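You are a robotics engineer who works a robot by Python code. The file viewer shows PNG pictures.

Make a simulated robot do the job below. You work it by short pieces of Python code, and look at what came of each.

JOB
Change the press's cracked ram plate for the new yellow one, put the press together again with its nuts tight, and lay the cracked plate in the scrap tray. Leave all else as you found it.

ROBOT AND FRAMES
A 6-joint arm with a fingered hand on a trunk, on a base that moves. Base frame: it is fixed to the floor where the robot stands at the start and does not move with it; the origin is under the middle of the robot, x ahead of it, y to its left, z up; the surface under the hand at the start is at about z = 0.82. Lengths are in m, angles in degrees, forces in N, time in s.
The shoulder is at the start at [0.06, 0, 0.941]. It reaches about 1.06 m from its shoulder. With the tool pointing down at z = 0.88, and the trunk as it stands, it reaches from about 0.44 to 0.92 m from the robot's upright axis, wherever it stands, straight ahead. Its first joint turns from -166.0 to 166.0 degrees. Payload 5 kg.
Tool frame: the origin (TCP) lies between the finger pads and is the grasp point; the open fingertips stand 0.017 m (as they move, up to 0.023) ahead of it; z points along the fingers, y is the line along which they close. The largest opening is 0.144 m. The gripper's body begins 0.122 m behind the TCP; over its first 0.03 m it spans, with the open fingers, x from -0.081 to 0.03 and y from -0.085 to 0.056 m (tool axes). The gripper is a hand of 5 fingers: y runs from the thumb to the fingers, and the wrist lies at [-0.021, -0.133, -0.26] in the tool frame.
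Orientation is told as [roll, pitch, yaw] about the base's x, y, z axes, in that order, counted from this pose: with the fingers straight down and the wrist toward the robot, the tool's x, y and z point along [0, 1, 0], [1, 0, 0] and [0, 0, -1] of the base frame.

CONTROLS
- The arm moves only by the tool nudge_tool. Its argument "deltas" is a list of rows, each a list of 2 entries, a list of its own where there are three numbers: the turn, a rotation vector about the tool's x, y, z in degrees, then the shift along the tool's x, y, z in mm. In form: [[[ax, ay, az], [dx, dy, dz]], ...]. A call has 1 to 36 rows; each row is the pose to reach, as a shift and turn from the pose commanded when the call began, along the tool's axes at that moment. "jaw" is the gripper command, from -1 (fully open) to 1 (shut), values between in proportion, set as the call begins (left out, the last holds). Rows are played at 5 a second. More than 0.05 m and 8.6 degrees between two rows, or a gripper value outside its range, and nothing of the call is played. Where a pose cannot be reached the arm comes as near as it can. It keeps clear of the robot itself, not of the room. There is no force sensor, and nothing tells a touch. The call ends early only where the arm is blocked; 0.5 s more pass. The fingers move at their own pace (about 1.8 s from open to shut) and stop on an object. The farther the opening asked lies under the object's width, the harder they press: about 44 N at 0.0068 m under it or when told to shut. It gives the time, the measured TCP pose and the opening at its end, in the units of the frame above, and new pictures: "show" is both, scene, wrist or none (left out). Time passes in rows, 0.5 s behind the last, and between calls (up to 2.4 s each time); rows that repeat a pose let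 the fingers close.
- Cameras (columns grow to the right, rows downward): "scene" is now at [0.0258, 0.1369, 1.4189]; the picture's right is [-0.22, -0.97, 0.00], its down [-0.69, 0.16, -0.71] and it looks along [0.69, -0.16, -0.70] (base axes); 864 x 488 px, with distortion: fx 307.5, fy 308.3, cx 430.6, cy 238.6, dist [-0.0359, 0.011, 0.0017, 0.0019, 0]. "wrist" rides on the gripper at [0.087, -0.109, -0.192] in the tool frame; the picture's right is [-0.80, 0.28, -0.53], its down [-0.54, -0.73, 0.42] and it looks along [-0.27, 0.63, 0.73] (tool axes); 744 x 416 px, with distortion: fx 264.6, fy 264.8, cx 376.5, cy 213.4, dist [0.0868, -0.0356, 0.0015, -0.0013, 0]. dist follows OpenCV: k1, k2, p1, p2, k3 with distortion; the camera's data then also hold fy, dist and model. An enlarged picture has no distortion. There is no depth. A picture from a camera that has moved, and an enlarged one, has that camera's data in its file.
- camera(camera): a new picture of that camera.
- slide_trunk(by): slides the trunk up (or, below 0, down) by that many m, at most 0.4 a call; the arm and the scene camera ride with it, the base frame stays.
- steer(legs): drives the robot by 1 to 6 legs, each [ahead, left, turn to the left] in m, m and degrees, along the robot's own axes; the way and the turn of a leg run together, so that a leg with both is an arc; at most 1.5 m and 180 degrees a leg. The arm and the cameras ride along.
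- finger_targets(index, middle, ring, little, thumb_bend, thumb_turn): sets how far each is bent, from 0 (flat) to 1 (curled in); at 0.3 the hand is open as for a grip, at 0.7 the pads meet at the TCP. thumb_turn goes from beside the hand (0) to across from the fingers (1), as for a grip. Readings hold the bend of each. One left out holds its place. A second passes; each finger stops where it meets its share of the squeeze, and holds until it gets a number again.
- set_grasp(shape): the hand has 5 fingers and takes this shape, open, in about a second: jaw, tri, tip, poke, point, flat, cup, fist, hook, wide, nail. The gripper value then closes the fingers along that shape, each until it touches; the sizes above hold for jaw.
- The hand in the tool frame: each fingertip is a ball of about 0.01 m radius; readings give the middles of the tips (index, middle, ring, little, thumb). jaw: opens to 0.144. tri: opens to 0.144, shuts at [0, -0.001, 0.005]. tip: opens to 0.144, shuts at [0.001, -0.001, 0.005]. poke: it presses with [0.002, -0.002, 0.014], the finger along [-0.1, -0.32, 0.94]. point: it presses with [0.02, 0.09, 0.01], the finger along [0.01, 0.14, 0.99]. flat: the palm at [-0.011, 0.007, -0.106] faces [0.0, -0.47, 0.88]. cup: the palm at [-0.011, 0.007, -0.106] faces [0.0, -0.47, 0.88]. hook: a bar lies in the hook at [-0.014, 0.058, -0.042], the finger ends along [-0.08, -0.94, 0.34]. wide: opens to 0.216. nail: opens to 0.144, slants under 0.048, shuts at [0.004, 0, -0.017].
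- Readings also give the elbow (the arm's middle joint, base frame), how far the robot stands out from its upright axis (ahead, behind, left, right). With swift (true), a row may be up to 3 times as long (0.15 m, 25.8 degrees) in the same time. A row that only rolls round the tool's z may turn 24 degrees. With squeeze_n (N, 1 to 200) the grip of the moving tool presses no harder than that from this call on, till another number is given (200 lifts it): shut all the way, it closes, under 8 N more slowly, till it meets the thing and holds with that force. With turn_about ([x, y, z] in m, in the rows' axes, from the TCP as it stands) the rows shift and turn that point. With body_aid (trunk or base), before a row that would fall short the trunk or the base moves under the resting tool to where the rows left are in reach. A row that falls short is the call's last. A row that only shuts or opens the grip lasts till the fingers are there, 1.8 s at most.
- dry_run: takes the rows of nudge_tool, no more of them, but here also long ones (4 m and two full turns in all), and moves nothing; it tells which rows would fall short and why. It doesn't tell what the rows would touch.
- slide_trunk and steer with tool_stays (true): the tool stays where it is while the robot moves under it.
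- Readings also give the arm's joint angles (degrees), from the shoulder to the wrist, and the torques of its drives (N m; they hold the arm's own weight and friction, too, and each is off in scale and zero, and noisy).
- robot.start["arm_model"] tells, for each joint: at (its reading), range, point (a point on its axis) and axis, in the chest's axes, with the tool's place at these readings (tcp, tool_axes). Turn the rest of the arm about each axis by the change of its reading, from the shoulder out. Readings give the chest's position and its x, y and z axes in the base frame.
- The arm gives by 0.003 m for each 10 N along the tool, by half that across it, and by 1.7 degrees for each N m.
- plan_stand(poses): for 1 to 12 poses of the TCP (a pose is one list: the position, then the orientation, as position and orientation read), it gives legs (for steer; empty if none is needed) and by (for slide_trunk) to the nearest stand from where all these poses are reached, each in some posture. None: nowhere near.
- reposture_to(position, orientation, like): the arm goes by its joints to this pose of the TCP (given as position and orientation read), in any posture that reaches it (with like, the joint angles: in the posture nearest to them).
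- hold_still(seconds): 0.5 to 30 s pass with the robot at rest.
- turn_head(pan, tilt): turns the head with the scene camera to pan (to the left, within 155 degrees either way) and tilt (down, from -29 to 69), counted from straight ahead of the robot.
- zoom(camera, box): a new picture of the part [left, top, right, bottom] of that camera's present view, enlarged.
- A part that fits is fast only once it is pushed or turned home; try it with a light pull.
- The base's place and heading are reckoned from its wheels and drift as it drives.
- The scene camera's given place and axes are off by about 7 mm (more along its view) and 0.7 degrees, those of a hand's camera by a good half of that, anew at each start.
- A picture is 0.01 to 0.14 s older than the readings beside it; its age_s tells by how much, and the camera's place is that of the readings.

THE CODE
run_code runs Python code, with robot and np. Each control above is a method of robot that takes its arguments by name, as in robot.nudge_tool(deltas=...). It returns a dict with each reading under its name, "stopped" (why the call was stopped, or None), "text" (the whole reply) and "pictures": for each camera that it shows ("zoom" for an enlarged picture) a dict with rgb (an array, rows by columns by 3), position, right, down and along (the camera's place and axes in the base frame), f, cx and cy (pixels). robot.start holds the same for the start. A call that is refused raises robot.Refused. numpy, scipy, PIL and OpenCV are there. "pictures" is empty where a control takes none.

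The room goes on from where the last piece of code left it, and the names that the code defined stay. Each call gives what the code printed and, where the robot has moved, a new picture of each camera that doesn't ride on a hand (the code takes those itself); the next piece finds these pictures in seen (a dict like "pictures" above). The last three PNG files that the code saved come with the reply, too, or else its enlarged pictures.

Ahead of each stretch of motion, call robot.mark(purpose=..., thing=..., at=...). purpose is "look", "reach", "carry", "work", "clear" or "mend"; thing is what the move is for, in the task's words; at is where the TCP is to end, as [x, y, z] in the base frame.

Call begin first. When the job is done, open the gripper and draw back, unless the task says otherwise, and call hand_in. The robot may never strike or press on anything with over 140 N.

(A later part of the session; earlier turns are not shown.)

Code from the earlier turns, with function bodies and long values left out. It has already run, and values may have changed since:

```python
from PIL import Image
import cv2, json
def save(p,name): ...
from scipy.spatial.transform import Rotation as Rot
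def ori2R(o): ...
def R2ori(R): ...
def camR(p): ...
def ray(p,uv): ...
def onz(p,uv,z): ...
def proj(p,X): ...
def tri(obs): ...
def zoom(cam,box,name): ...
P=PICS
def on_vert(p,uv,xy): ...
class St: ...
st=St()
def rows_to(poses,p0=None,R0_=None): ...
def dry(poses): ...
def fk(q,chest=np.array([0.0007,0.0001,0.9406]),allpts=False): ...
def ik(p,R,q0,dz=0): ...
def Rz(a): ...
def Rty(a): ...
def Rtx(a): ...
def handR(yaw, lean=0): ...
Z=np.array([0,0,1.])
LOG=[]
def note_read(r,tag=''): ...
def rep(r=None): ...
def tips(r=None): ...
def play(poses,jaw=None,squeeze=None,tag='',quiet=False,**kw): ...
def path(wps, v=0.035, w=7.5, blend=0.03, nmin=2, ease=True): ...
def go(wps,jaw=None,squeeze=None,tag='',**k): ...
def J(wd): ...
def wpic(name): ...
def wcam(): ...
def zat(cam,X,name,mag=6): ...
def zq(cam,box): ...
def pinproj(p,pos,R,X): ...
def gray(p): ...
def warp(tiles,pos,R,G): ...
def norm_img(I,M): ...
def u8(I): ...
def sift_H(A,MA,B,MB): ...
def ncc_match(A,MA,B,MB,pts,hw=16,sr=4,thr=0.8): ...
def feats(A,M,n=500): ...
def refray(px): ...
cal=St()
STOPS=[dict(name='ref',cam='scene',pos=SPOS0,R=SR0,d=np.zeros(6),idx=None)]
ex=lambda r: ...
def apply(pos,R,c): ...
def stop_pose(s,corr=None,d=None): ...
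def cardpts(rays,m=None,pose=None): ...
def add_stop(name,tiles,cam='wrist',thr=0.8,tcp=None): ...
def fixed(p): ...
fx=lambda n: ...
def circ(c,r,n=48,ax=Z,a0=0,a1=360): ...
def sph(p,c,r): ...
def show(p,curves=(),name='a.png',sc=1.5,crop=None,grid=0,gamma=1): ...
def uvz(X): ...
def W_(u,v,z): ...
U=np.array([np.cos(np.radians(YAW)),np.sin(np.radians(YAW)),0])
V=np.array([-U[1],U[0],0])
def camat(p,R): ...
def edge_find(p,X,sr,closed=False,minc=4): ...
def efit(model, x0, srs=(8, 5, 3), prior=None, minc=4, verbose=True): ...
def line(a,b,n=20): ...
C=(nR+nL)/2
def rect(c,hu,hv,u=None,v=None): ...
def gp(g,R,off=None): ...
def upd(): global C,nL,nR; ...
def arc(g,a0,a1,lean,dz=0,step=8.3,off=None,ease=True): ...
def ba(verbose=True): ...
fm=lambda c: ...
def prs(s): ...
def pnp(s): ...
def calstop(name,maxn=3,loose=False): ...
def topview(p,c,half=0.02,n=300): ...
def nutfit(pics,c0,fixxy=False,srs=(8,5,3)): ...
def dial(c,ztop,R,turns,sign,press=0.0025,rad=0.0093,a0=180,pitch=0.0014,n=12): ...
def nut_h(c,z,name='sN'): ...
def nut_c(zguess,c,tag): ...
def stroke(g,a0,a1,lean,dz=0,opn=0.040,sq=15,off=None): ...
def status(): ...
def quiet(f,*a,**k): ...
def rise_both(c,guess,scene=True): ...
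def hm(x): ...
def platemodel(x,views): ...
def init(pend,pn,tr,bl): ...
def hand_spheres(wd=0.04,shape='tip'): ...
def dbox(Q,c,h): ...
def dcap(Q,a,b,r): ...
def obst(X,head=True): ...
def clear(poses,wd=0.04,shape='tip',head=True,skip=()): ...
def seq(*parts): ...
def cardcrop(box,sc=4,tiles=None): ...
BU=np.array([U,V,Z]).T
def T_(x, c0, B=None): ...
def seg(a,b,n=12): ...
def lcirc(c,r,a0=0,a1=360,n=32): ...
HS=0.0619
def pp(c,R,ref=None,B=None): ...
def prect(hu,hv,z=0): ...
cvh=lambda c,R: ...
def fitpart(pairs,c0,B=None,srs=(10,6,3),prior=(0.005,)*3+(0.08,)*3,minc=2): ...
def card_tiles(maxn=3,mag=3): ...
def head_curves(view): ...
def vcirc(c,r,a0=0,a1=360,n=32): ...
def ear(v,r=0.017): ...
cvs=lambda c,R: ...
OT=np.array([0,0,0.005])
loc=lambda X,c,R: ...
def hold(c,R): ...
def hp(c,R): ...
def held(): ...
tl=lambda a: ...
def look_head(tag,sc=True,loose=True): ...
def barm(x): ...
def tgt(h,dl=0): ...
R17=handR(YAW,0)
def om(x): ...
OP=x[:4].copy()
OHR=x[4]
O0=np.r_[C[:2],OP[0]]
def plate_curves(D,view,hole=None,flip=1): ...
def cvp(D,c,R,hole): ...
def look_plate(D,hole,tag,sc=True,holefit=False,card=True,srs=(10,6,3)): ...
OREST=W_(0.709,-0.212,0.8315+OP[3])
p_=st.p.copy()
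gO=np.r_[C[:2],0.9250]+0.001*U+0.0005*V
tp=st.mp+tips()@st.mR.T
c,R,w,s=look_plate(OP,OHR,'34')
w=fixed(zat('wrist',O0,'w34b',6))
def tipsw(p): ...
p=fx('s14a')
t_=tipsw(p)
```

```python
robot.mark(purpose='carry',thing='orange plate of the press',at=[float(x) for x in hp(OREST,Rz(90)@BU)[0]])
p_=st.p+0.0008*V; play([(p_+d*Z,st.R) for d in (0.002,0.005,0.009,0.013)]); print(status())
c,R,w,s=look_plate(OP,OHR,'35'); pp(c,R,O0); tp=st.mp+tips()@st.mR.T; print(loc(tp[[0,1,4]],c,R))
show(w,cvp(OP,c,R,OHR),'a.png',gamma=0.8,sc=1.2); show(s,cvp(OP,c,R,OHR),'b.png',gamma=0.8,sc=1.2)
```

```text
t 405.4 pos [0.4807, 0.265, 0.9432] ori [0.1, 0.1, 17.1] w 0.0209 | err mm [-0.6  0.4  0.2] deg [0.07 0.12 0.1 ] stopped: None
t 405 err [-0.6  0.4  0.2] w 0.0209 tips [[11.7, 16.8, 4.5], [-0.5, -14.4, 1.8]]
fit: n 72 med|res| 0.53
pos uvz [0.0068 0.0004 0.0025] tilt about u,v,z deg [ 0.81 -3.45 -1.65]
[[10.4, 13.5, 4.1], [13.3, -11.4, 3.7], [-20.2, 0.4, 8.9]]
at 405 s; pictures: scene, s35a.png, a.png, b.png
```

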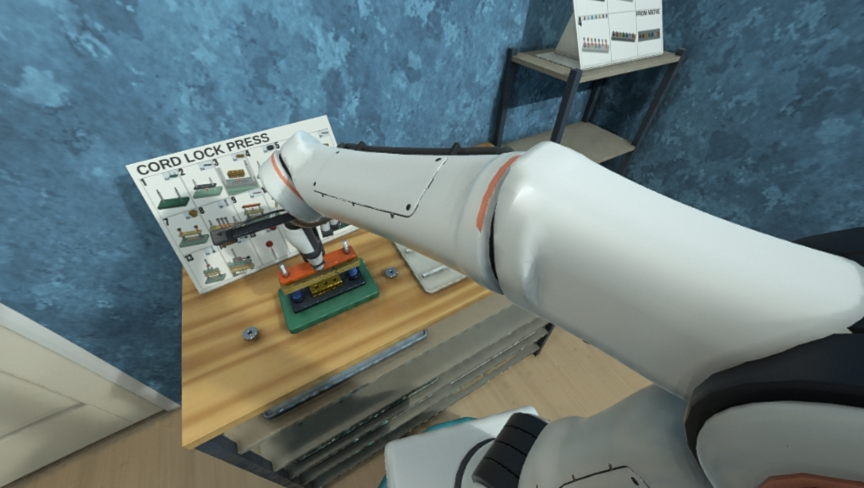

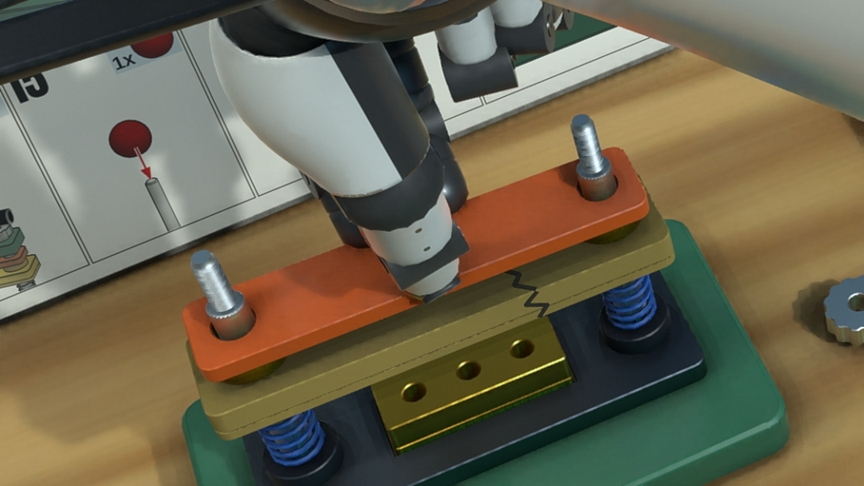

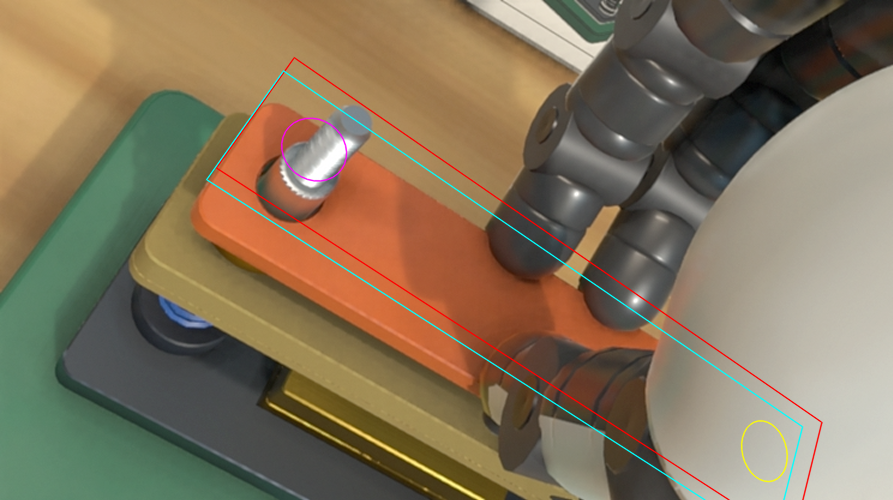

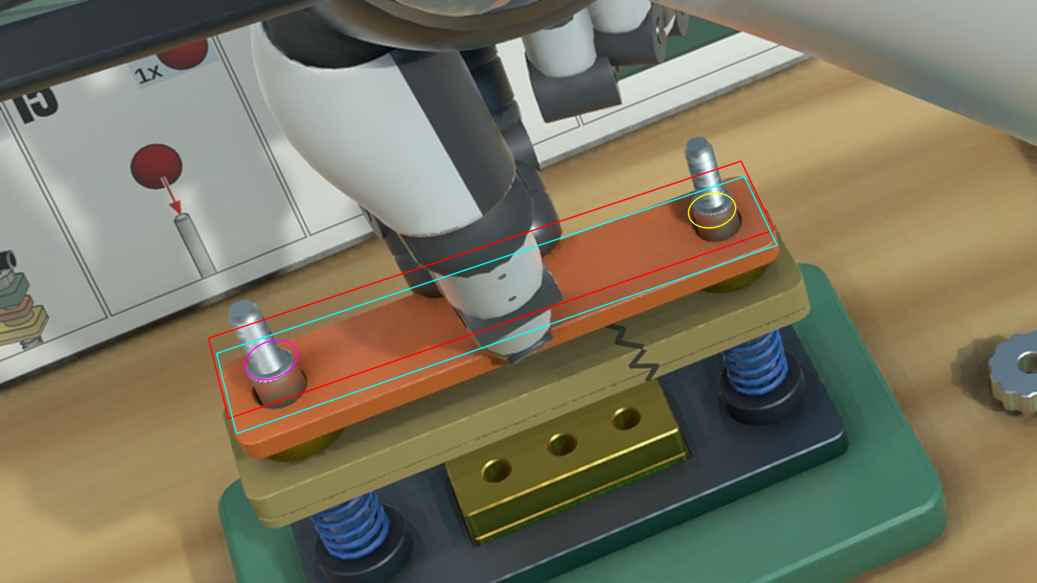

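```python
robot.mark(purpose='mend',thing='orange plate of the press',at=[float(x) for x in gp(np.r_[C[:2],0.921],R17,OT)[0]])
gO=np.r_[C[:2],0.9205]+0.0005*U+0.0005*V
play([(st.p,st.R)]+path([gp(gO,R17,OT)],v=0.008),jaw=J(0.044)); print(st.r['joint torques'])
tp=st.mp+tips()@st.mR.T; print(loc(tp[[0,1,4]],O0,BU))
play([(st.p,st.R)],jaw=1,squeeze=20); print(st.r['joint torques'])
tp=st.mp+tips()@st.mR.T; print(loc(tp[[0,1,4]],O0,BU))
hold(O0,BU); c,R,w,s=look_plate(OP,OHR,'36'); pp(c,R,O0)
w=fixed(zat('wrist',O0,'w36b',6))
show(w,[sph(w,tp[0],0.01),sph(w,tp[4],0.01)],'a.png',gamma=0.7,sc=1.3)
```

```text
t 407.6 pos [0.4793, 0.263, 0.9234] ori [0.1, 0.1, 17.2] w 0.0442 | err mm [-1.8 -0.7 -2.1] deg [0.07 0.12 0.2 ] stopped: None
[-0.2, -21.48, 0.43, -25.81, -0.77, -1.65, 0.04]
[[30.9, 12.7, -13.9], [30.6, -11.9, -12.6], [-36.0, 0.7, -11.5]]
t 408.7 pos [0.4797, 0.2634, 0.926] ori [0.1, 0.0, 17.2] w 0.0338 | err mm [-1.4 -0.3  0.5] deg [0.1  0.03 0.2 ] stopped: None
[0.18, -18.99, 0.35, -24.17, -0.62, -1.21, -0.1]
[[25.3, 12.3, -10.5], [25.2, -11.4, -10.4], [-26.5, 0.4, -9.4]]
fit: n 162 med|res| 0.06
pos uvz [-0.0004  0.0007  0.    ] tilt about u,v,z deg [-0.2   0.14 -0.12]
at 409 s; pictures: scene, s36a.png, w36b.png, a.png
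```

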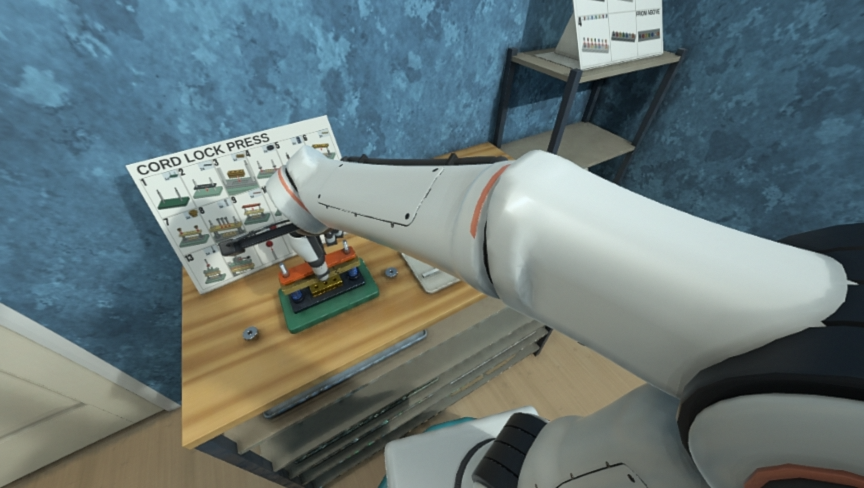

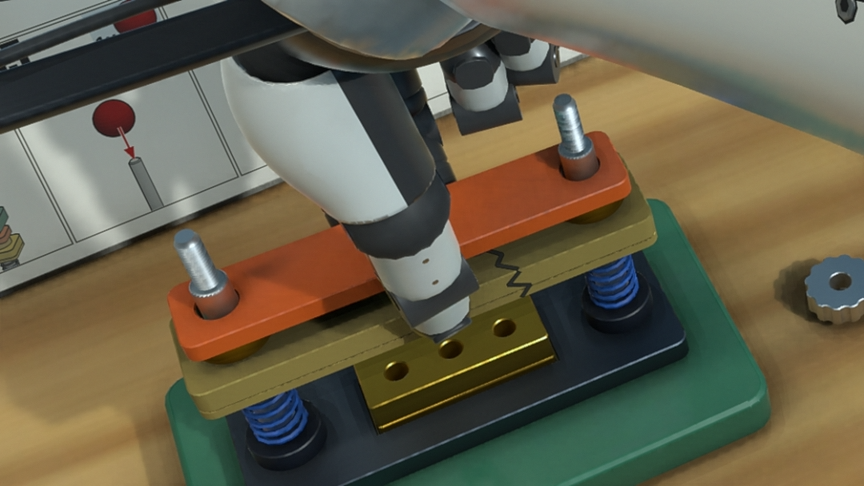

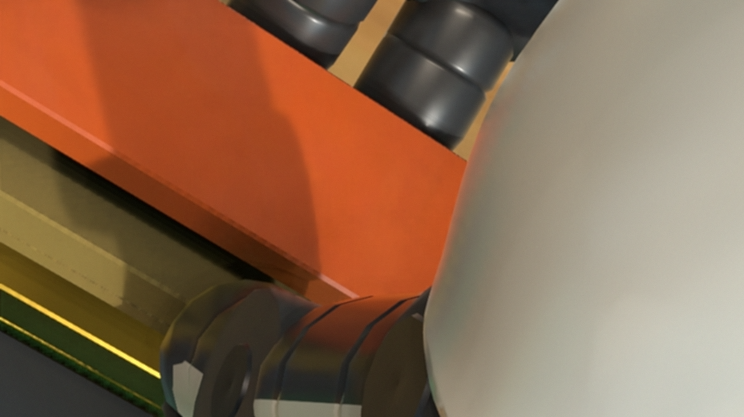

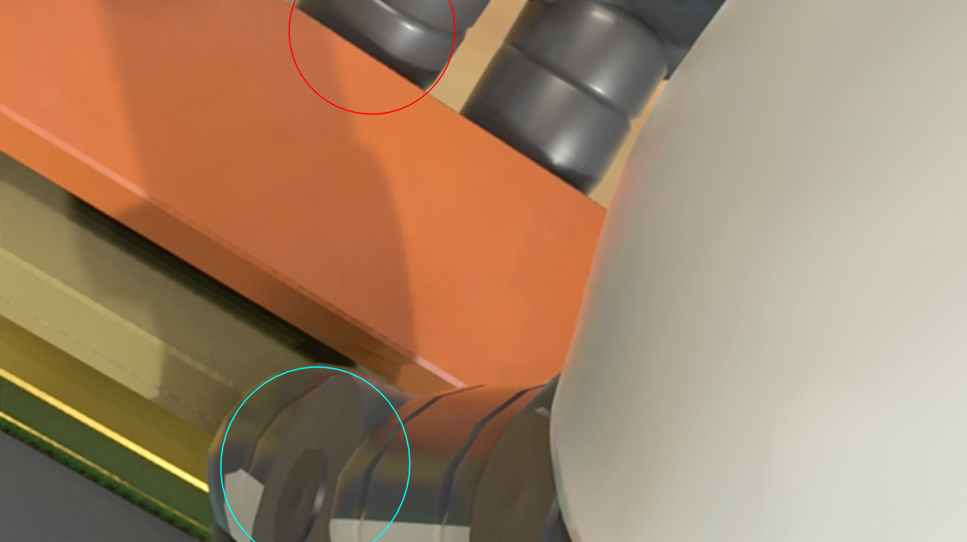

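```python
p_=st.p+0.003*Z+0.0007*U
play([(p_,st.R)]*4,jaw=1,squeeze=20); print(st.r['joint torques'])
tp=st.mp+tips()@st.mR.T; print(loc(tp[[0,1,4]],O0,BU))
hold(O0,BU); c,R,w,s=look_plate(OP,OHR,'37'); pp(c,R,O0)
w=fixed(zat('wrist',O0,'w37b',6))
show(w,[sph(w,tp[0],0.01),sph(w,tp[4],0.01)],'a.png',gamma=0.7,sc=1.0)
```

```text
t 410.0 pos [0.4806, 0.2622, 0.93] ori [0.1, 0.0, 17.2] w 0.0284 | err mm [-1.1 -1.7  1.5] deg [0.1  0.03 0.2 ] stopped: None
[-0.09, -17.75, 0.3, -22.92, -0.69, -1.31, -0.02]
[[20.7, 11.0, -6.2], [20.8, -14.2, -5.2], [-20.3, -0.7, -4.3]]
fit: n 156 med|res| 0.15
pos uvz [ 0.0006  0.0017 -0.0003] tilt about u,v,z deg [-0.63  0.21 -0.64]
at 411 s; pictures: scene, s37a.png, w37b.png, a.png
```

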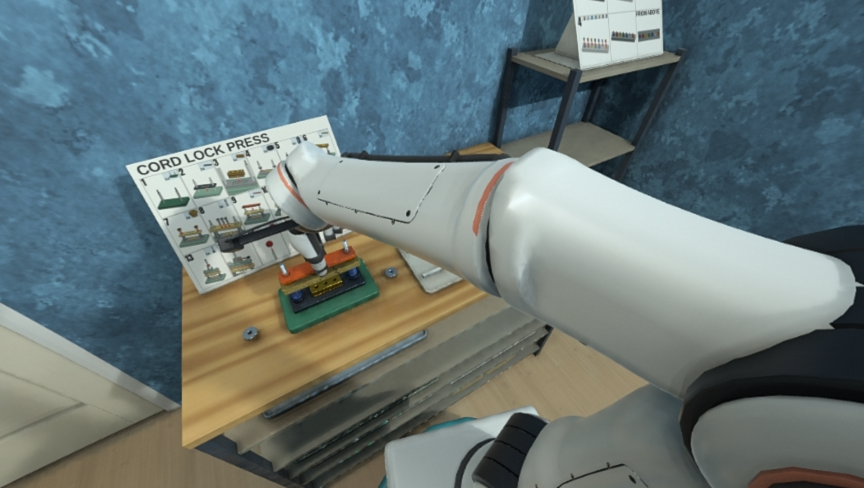

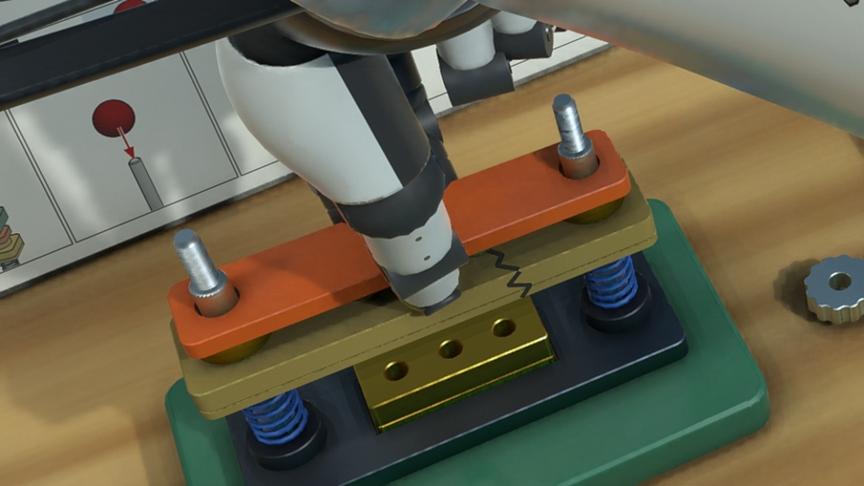

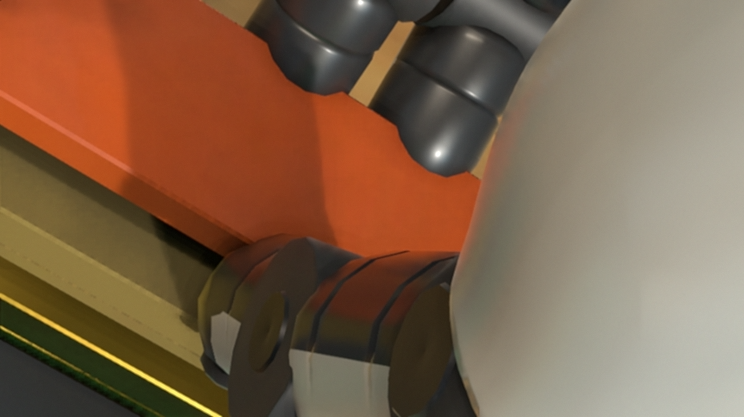

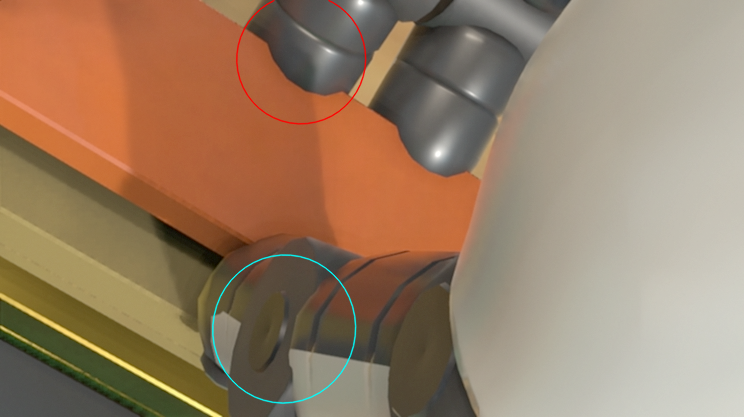

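```python
p_=st.p.copy()
play([(p_+0.002*Z,st.R),(p_+0.004*Z,st.R)]); print(st.r['joint torques'])
tp=st.mp+tips()@st.mR.T; print(loc(tp[[0,1,4]],O0,BU))
quiet(calstop,'w38',2,loose=True)
w=fixed(zat('wrist',O0+0.035*V,'w38a',3.5)); s=fixed(zat('scene',O0,'s38a',6))
c,R=fitpart([(w,plate_curves(OP,'w')),(s,plate_curves(OP,'s'))],O0+0.001*Z,BU); pp(c,R,O0)
w=fixed(zat('wrist',O0,'w38b',6))
```

```text
t 412.1 pos [0.4809, 0.2628, 0.9335] ori [0.1, 0.1, 17.2] w 0.0216 | err mm [-0.8 -1.1  1. ] deg [0.07 0.12 0.2 ] stopped: None
[0.02, -20.9, 0.26, -25.52, -0.62, -1.6, 0.05]
[[19.0, 12.2, -2.6], [20.6, -12.2, -3.1], [-20.3, 0.6, -0.9]]
fit: n 162 med|res| 0.1
pos uvz [-0.0003  0.0004 -0.0002] tilt about u,v,z deg [-0.13  0.5  -0.16]
at 412 s; pictures: scene, w38a.png, s38a.png, w38b.png
```

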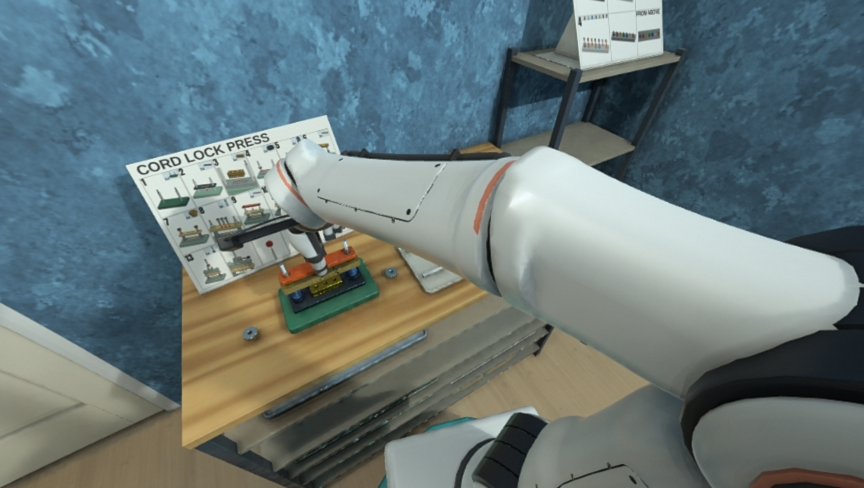

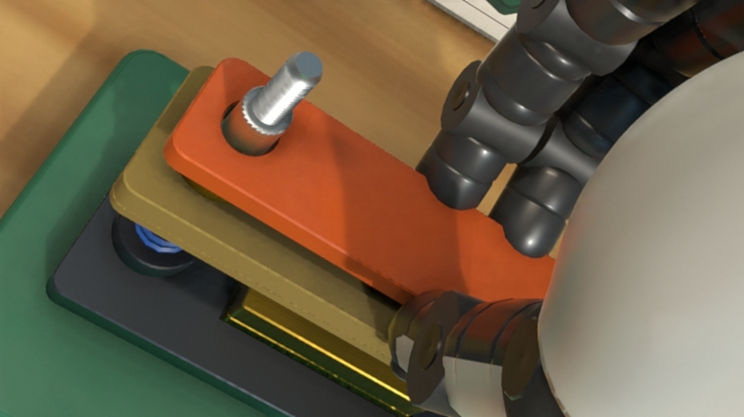

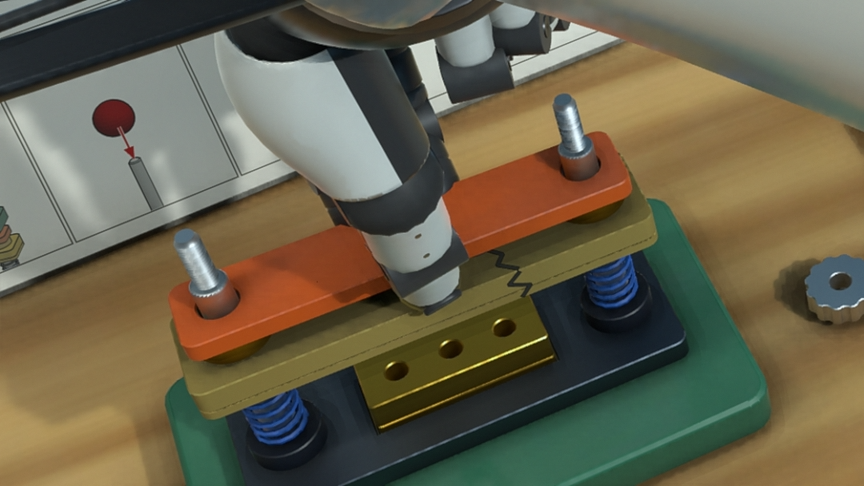

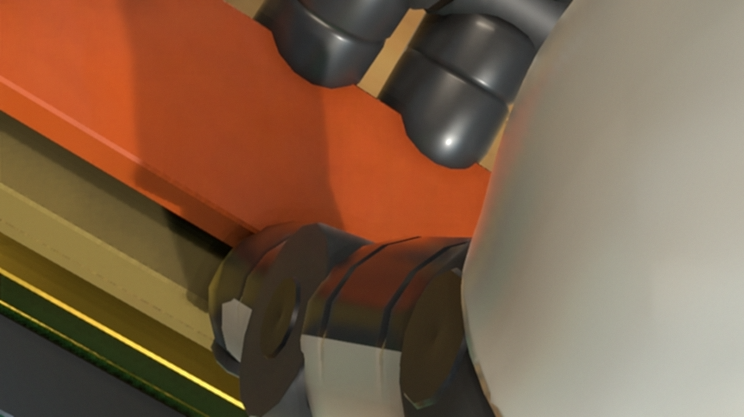

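```python
def samecam(a,b):
    # picture b resampled into a's pixel grid (same camera axes)
    H,Wd=a['rgb'].shape[:2]; xx,yy=np.meshgrid(np.arange(Wd),np.arange(H))
    return cv2.remap(b['rgb'],((xx-a['cx'])/a['f']*b['f']+b['cx']).astype(np.float32),((yy-a['cy'])/a['f']*b['f']+b['cy']).astype(np.float32),cv2.INTER_LINEAR)
def anag(A,B,gam=0.6):
    g=lambda I:(255*(cv2.cvtColor(I,cv2.COLOR_RGB2GRAY)/255.)**gam).astype(np.uint8)
    return np.dstack([g(A),g(B),g(B)])
Image.fromarray(cv2.resize(anag(P['w37b']['rgb'],samecam(P['w37b'],P['w38b'])),None,fx=1.3,fy=1.3)).save('a.png')
ims=[cv2.resize((255*(P[n]['rgb'][170:350,330:510]/255.)**0.7).astype(np.uint8),None,fx=2.4,fy=2.4,interpolation=cv2.INTER_CUBIC) for n in ('s36a','s37a','s38a')]
Image.fromarray(np.hstack(ims)).save('b.png')
for l in LOG[-3:]: print(l['r']['bend'],l['r']['fingertips'][0],l['r']['fingertips'][4],l['r']['width'])
```

```text
[0.61, 0.61, 0.96, 0.97, 0.61, 1.0] [0.0116, 0.0262, 0.0053] [-0.0002, -0.0256, 0.0042] 0.0338
[0.64, 0.65, 0.99, 1.0, 0.62, 1.0] [0.0117, 0.0211, 0.005] [0.0001, -0.0199, 0.0031] 0.0284
[0.65, 0.65, 1.0, 1.0, 0.64, 1.0] [0.0124, 0.019, 0.0048] [0.001, -0.0204, 0.0032] 0.0216
at 412 s; pictures: a.png, b.png
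```

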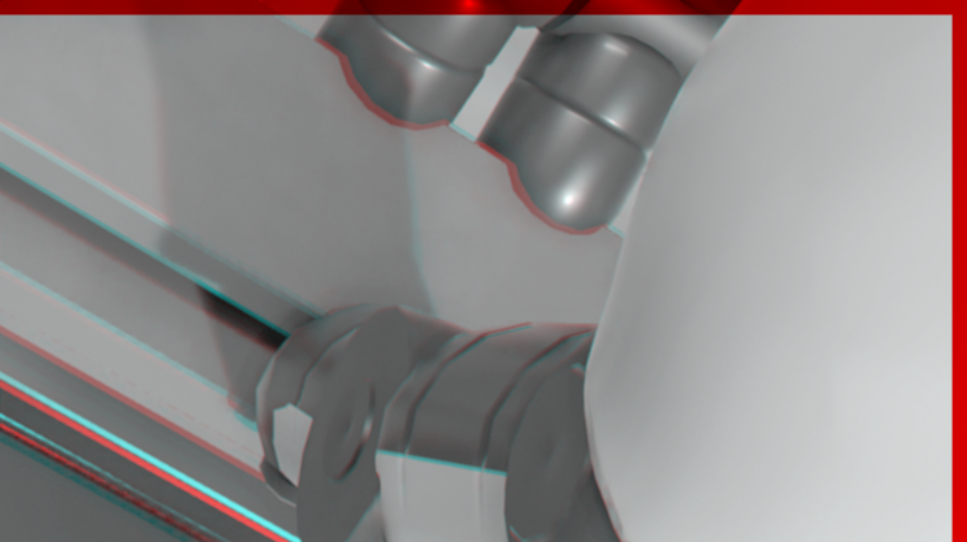

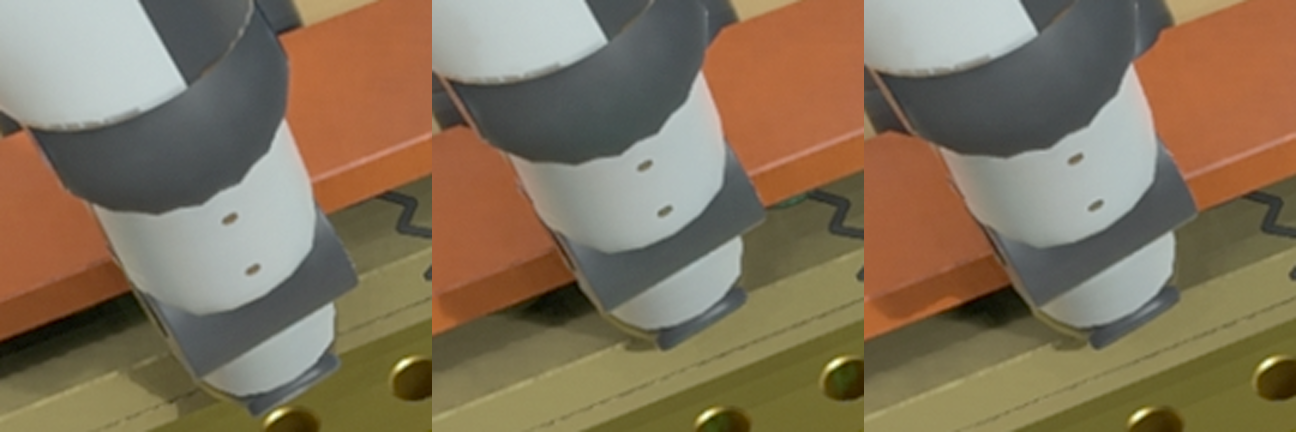

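```python
def true_tcp(s):
    p,R=stop_pose(s); c=cal.corr['wrist']; Rn=R@ex(c[:3]).T; pn=p-Rn@c[3:]; Rt=Rn@WRm.T; return pn-Rt@WPm,Rt
Ws=[s_ for s_ in STOPS if s_['cam']=='wrist' and s_.get('tcp') is not None]
WPs=np.array([s_['tcp'][1].T@(s_['pos']-s_['tcp'][0]) for s_ in Ws]); WPm=WPs.mean(0); WRm=Rot.from_matrix(np.array([s_['tcp'][1].T@s_['R'] for s_ in Ws])).mean().as_matrix()
print(WPm,WPs.std(0),len(Ws))
for s_ in Ws:
    if s_['idx'] is None or 'cmd' not in s_ or s_['name'][1:].isdigit() and int(s_['name'][1:])>100: continue
    p,R=true_tcp(s_); print(s_['name'],'true-cmd',(uvz(p-s_['cmd'][0])*1000).round(1),'read-true',(uvz(s_['tcp'][0]-p)*1000).round(1),'rot true-cmd',np.degrees(Rot.from_matrix(BU.T@R@s_['cmd'][1].T@BU).as_rotvec()).round(2),'z',p[2].round(4))
```

```text
[ 0.0877 -0.1093 -0.1917] [0.0008 0.0009 0.001 ] 57
w2 true-cmd [-1.7 -0.5 -1.6] read-true [-0.2  0.3 -0.3] rot true-cmd [-0.2   0.11 -0.17] z 0.9894
w3 true-cmd [-0.7  0.2 -2. ] read-true [1.2 0.7 1.2] rot true-cmd [-0.19  0.07 -0.16] z 0.9712
w4 true-cmd [-1.4 -0.4  0.6] read-true [0.7 0.5 0.3] rot true-cmd [-0.3   0.18  0.01] z 0.973
w5 true-cmd [-0.6 -1.3 -0.1] read-true [-0.4  0.1 -0.3] rot true-cmd [ 0.08 -0.31 -0.19] z 0.9728
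w6 true-cmd [ 0.2 -1.9 -1.3] read-true [-0.8  0.2  0.9] rot true-cmd [-0.38 -0.46  0.23] z 0.9731
w7 true-cmd [-0.6 -0.3  3.2] read-true [-0.8  0.   0.6] rot true-cmd [ 0.42 -0.52  0.07] z 0.9889
w8 true-cmd [-1.2 -0.4  0.4] read-true [-0.6  0.4 -0.4] rot true-cmd [0.04 0.01 0.11] z 0.9895
w9 true-cmd [-3.2  1.3 -0.3] read-true [0.7 0.3 0.9] rot true-cmd [0.54 0.18 0.48] z 0.9864
w10 true-cmd [-0.4 -1.1 -0.9] read-true [0.7 1.4 1.1] rot true-cmd [ 0.11 -0.03 -0.07] z 0.9733
w11 true-cmd [-0.1 -0.3 -1.9] read-true [ 0.4 -0.3  0.3] rot true-cmd [-0.28 -0.16 -0.08] z 0.9749
w12 true-cmd [ 0.4 -0.5 -1.6] read-true [1.3 1.  0.7] rot true-cmd [-0.07 -0.23  0.05] z 0.9766
w13 true-cmd [ 0.4 -0.3 -3.5] read-true [-0.1 -1.1  0.7] rot true-cmd [-0.16 -0.19  0.41] z 0.9772
w14 true-cmd [-0.4  0.6 -0.6] read-true [ 1.2 -1.  -0.5] rot true-cmd [-0.04  0.13 -0.12] z 0.8461
w15 true-cmd [-0.   0.6  3.5] read-true [ 0.3 -0.1 -0.7] rot true-cmd [-0.12  0.11 -0.17] z 0.8382
w16 true-cmd [-0.5 -1.5 -0.7] read-true [0.3 1.6 0.3] rot true-cmd [-0.14  0.28  0.32] z 0.9922
w19 true-cmd [-0.3  0.3 -2. ] read-true [1.7 0.3 0.7] rot true-cmd [-0.03  0.12 -0.03] z 1.0126
w20 true-cmd [-0.8 -0.5 -1.5] read-true [ 0.   0.4 -0.8] rot true-cmd [-0.02  0.11 -0.2 ] z 0.9528
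w21 true-cmd [-1.  -0.7 -3.3] read-true [ 0.4  2.  -0.3] rot true-cmd [-0.14  0.31 -0.16] z 0.9639
w22 true-cmd [-0.4 -1.9  4.3] read-true [1.2 1.4 1. ] rot true-cmd [ 0.59 -0.42 -0.27] z 0.9576
w23 true-cmd [-0.7 -0.6 -0.4] read-true [ 0.1 -0.7  0.6] rot true-cmd [0.13 0.1  0.  ] z 1.0371
w24 true-cmd [-0.2 -0.3 -1. ] read-true [ 1.  -0.4 -0.3] rot true-cmd [-0.1   0.01  0.04] z 0.9878
w25 true-cmd [-0.6  0.2 -3.8] read-true [ 1.3 -0.3 -0. ] rot true-cmd [0.12 0.19 0.06] z 0.9951
w26 true-cmd [ 0.5  0.1 -5.3] read-true [ 0.5 -0.2 -0. ] rot true-cmd [-0.06  0.15  0.16] z 1.0293
w28 true-cmd [-0.9  0.  -4.2] read-true [-0.1 -0.9 -0.1] rot true-cmd [0.16 0.04 0.29] z 0.9013
w29 true-cmd [ 0.7 -0.1 -4.3] read-true [-0.6 -1.   0.6] rot true-cmd [0.17 0.19 0.31] z 0.8922
w30 true-cmd [ 0.6 -0.4 -1.3] read-true [ 1.3 -0.8 -0.8] rot true-cmd [ 0.26 -0.    0.27] z 0.8866
w32 true-cmd [-0.5 -1.9 -1.2] read-true [ 1.  -0.1 -0.1] rot true-cmd [0.1  0.1  0.28] z 0.9765
w33 true-cmd [-2.1 -1.4  1.1] read-true [ 0.6  0.8 -0.5] rot true-cmd [0.14 0.02 0.28] z 0.9479
w34 true-cmd [-1.1 -1.5  1.5] read-true [ 0.6 -0.  -0.9] rot true-cmd [ 0.19 -0.12  0.24] z 0.9315
w35 true-cmd [-0.8 -0.4 -0.3] read-true [0.3 0.9 0.5] rot true-cmd [0.14 0.14 0.16] z 0.9427
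w36 true-cmd [-1.5 -0.8 -0.1] read-true [0.1 1.  0.6] rot true-cmd [0.11 0.03 0.26] z 0.9254
w37 true-cmd [-1.5 -1.   3.1] read-true [-0.1 -0.3 -1.6] rot true-cmd [-0.08  0.15  0.08] z 0.9316
w38 true-cmd [-1.7 -1.9 -0.1] read-true [0.5 1.1 1.1] rot true-cmd [0.1  0.14 0.2 ] z 0.9324
at 412 s; pictures: none, as the robot has not moved
```

```python
def truepose(tag,n=2):
    s_=quiet(calstop,'w'+tag,n,loose=True)
    if s_ is None or s_['idx'] is None: print('no card'); st.tp,st.tR=st.mp.copy(),st.mR.copy(); return
    st.tp,st.tR=true_tcp(s_); print('true-cmd uvz mm',(uvz(st.tp-st.p)*1000).round(1),'z',st.tp[2].round(4))
p_=st.p.copy()
play([(p_+0.002*Z,st.R),(p_+0.004*Z,st.R)]); print(st.r['joint torques'])
truepose('39'); tp=st.tp+tips()@st.tR.T; print(loc(tp[[0,1,4]],O0,BU))
w=fixed(zat('wrist',O0+0.035*V,'w39a',3.5)); s=fixed(zat('scene',O0,'s39a',6))
c,R=fitpart([(w,plate_curves(OP,'w')),(s,plate_curves(OP,'s'))],O0+0.0015*Z,BU); pp(c,R,O0)
w=fixed(zat('wrist',O0,'w39b',6))
```

```text
t 413.0 pos [0.4806, 0.2631, 0.936] ori [0.1, 0.1, 17.2] w 0.0216 | err mm [-1.1 -0.8 -0.5] deg [0.07 0.12 0.2 ] stopped: None
[0.47, -22.79, 0.35, -27.86, -0.55, -1.8, 0.0]
true-cmd uvz mm [-1.6 -1.4 -1.4] z 0.9351
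[[18.6, 11.6, -1.0], [20.2, -12.8, -1.5], [-19.9, -1.5, 1.0]]
fit: n 161 med|res| 0.1
pos uvz [-0.0002  0.0008  0.0022] tilt about u,v,z deg [-0.2   0.79 -0.1 ]
at 413 s; pictures: scene, w39a.png, s39a.png, w39b.png
```

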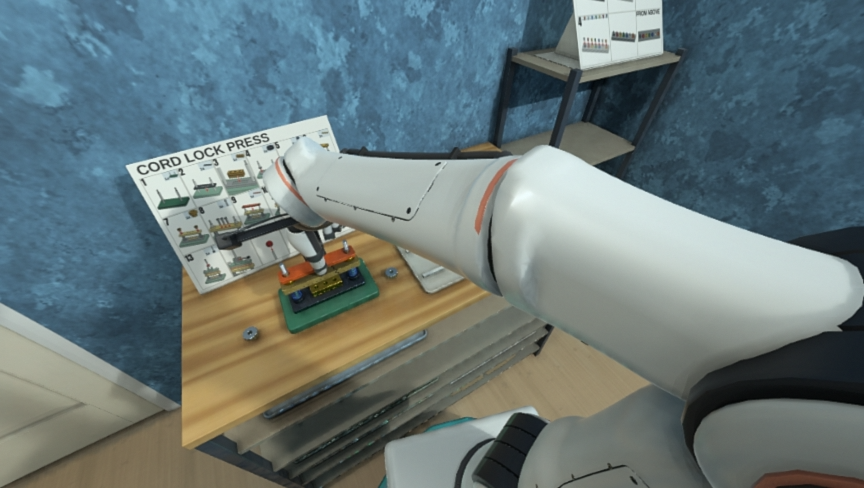

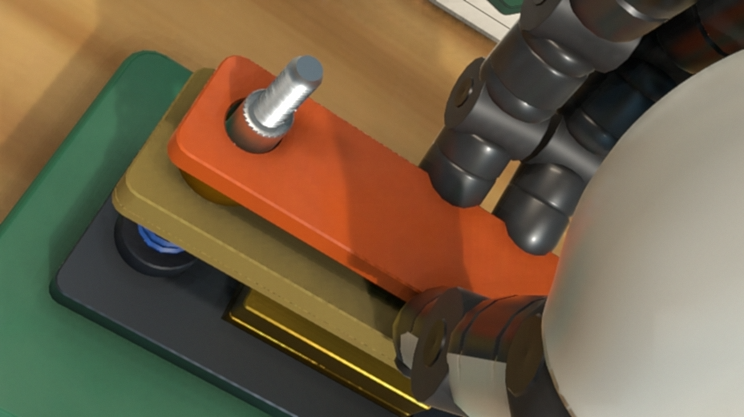

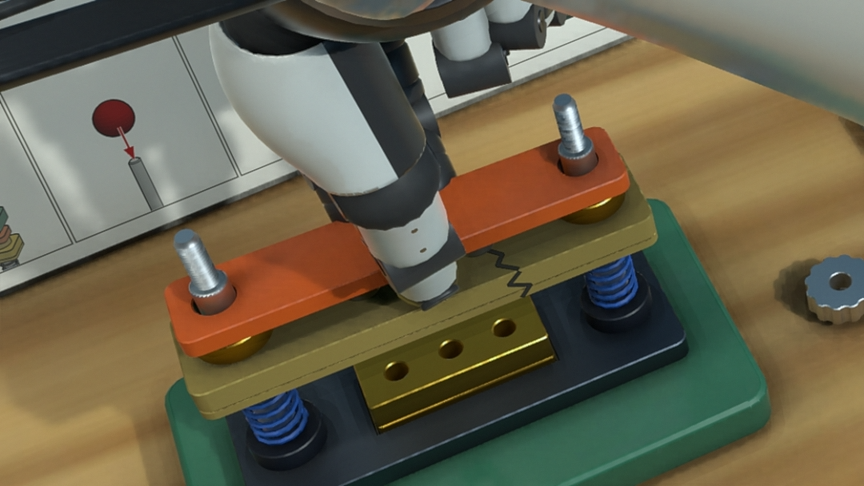

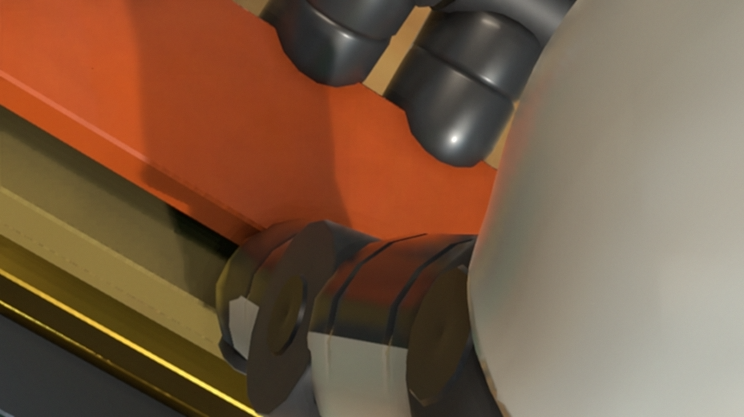

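```python
def inhand(D,hole,tag,c0,R0_,sc=True,holefit=False,srs=(10,6,3),card=True):
    if card: truepose(tag)
    else: st.tp,st.tR=st.mp.copy(),st.mR.copy()
    w=fixed(zat('wrist',c0+0.035*R0_[:,1],'w'+tag+'a',3.5)); prs_=[(w,plate_curves(D,'w',hole if holefit else None))]; s=None
    if sc: s=fixed(zat('scene',c0,'s'+tag+'a',6)); prs_.append((s,plate_curves(D,'s',hole if holefit else None)))
    c,R=fitpart(prs_,c0,R0_,srs=srs); st.oc=st.tR.T@(c-st.tp); st.oR=st.tR.T@R
    tp=st.tp+tips()@st.tR.T; print('tips on part',loc(tp[[0,1,4]],c,R)); return c,R,w,s
print('before',st.tR.T@(c-st.tp))
p_=st.p+0.0008*U+0.0005*V
play([(p_+d*Z,st.R) for d in (0.002,0.004,0.006,0.006,0.006)],squeeze=10); print(st.r['joint torques'])
c,R,w,s=inhand(OP,OHR,'40',c+0.005*Z,R); pp(c,R,O0); print(st.oc)
w=fixed(zat('wrist',c,'w40b',6))
```

```text
before [0.0017 0.0002 0.0016]
t 414.0 pos [0.4813, 0.2631, 0.9413] ori [0.1, 0.0, 17.2] w 0.0202 | err mm [-1.1 -1.5 -1.2] deg [0.1  0.03 0.2 ] stopped: None
[-1.0, -21.62, 0.42, -28.21, -0.25, -1.74, 0.08]
true-cmd uvz mm [-2.  -1.6 -0.5] z 0.942
fit: n 162 med|res| 0.09
tips on part [[20.2, 10.6, -2.9], [20.8, -13.4, -2.9], [-19.4, -1.8, -2.0]]
pos uvz [-0.0002  0.0008  0.0087] tilt about u,v,z deg [0.37 0.56 0.04]
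[ 0.0014 -0.0002  0.0021]
at 414 s; pictures: scene, w40a.png, s40a.png, w40b.png
```

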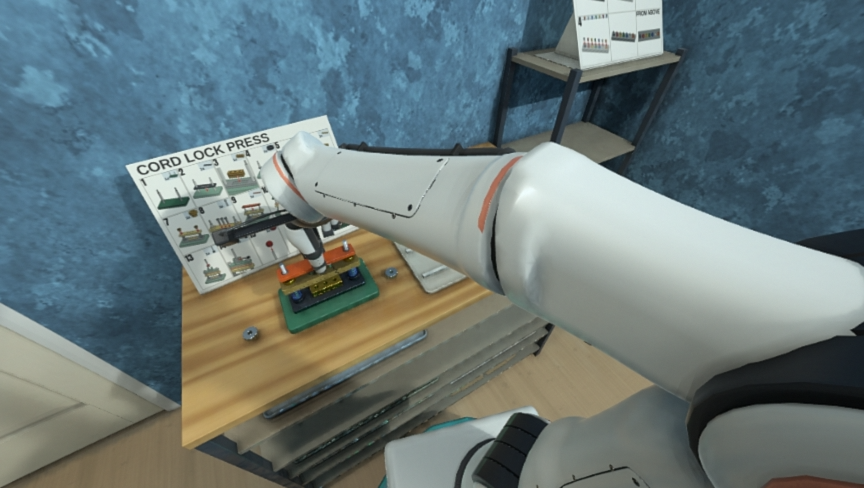

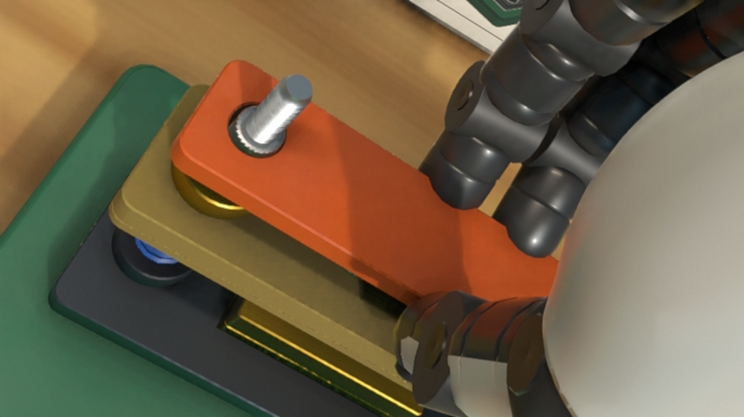

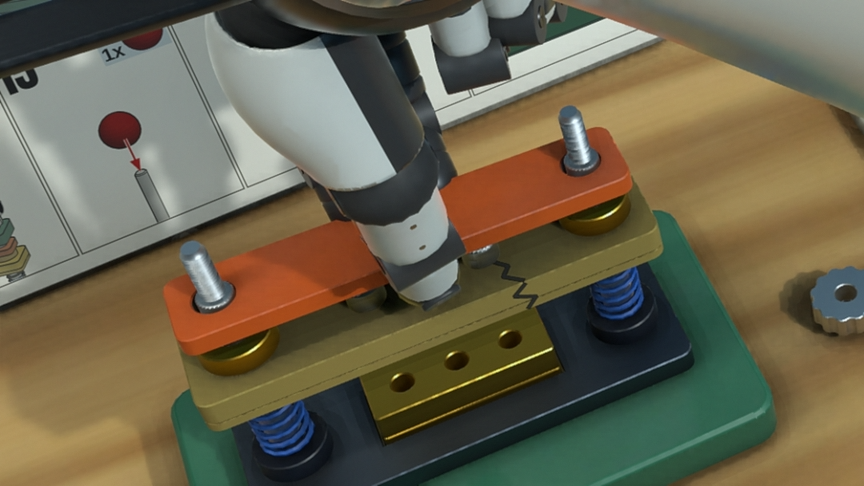

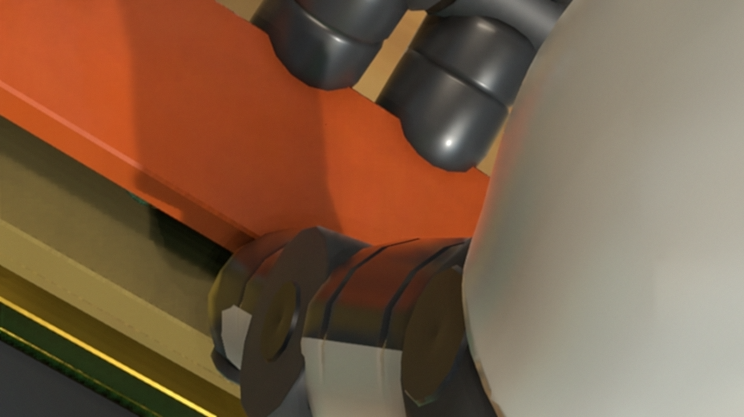

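```python
p_=st.p.copy()
play([(p_-d*Z,st.R) for d in (0.003,0.006,0.009)],quiet=True)
play([(st.p,st.R)]+path([(st.p+0.02*Z,st.R)],v=0.012),jaw=J(0.044))
r=robot.set_grasp(shape='nail'); note_read(r); print(tips(),r['width'],r['bend'])
play([(st.p,st.R)],jaw=J(0.042)); print(tips(),st.r['bend'])
truepose('41'); tp=st.tp+tips()@st.tR.T; print(loc(tp[[0,4]],O0,BU))
w=fixed(zat('wrist',st.tp-0.005*Z,'w41a',4)); s=fixed(zat('scene',st.tp-0.005*Z,'s41a',6))
for p,n in((w,'a.png'),(s,'b.png')): show(p,[sph(p,tp[0],0.01),sph(p,tp[4],0.01)],n,gamma=0.7,sc=1.3)
```

```text
t 417.4 pos [0.4807, 0.2633, 0.9543] ori [0.1, 0.0, 17.2] w 0.0441 | err mm [-1.7 -1.3  0.8] deg [0.1  0.03 0.2 ] stopped: None
[[ 0.0002  0.0789  0.0055]
 [-0.0124 -0.0053 -0.0638]
 [-0.0346 -0.0098 -0.0792]
 [-0.051  -0.0122 -0.0891]
 [-0.0003 -0.0818  0.0029]] 0.1343 [0.31, 0.92, 0.95, 0.96, 0.34, 0.98]
t 421.5 pos [0.4807, 0.2634, 0.954] ori [0.1, 0.1, 17.2] w 0.042 | err mm [-1.7 -1.2  0.5] deg [0.07 0.12 0.2 ] stopped: None
[[ 0.0041  0.0316 -0.0165]
 [-0.0135 -0.0051 -0.0663]
 [-0.0358 -0.01   -0.078 ]
 [-0.051  -0.0122 -0.0891]
 [ 0.0014 -0.0333 -0.0183]] [0.69, 0.93, 0.95, 0.96, 0.48, 1.0]
true-cmd uvz mm [-1.4 -1.  -0. ] z 0.9535
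[[32.2, 4.2, 38.7], [-32.7, 1.2, 40.6]]
at 422 s; pictures: scene, s41a.png, a.png, b.png
```

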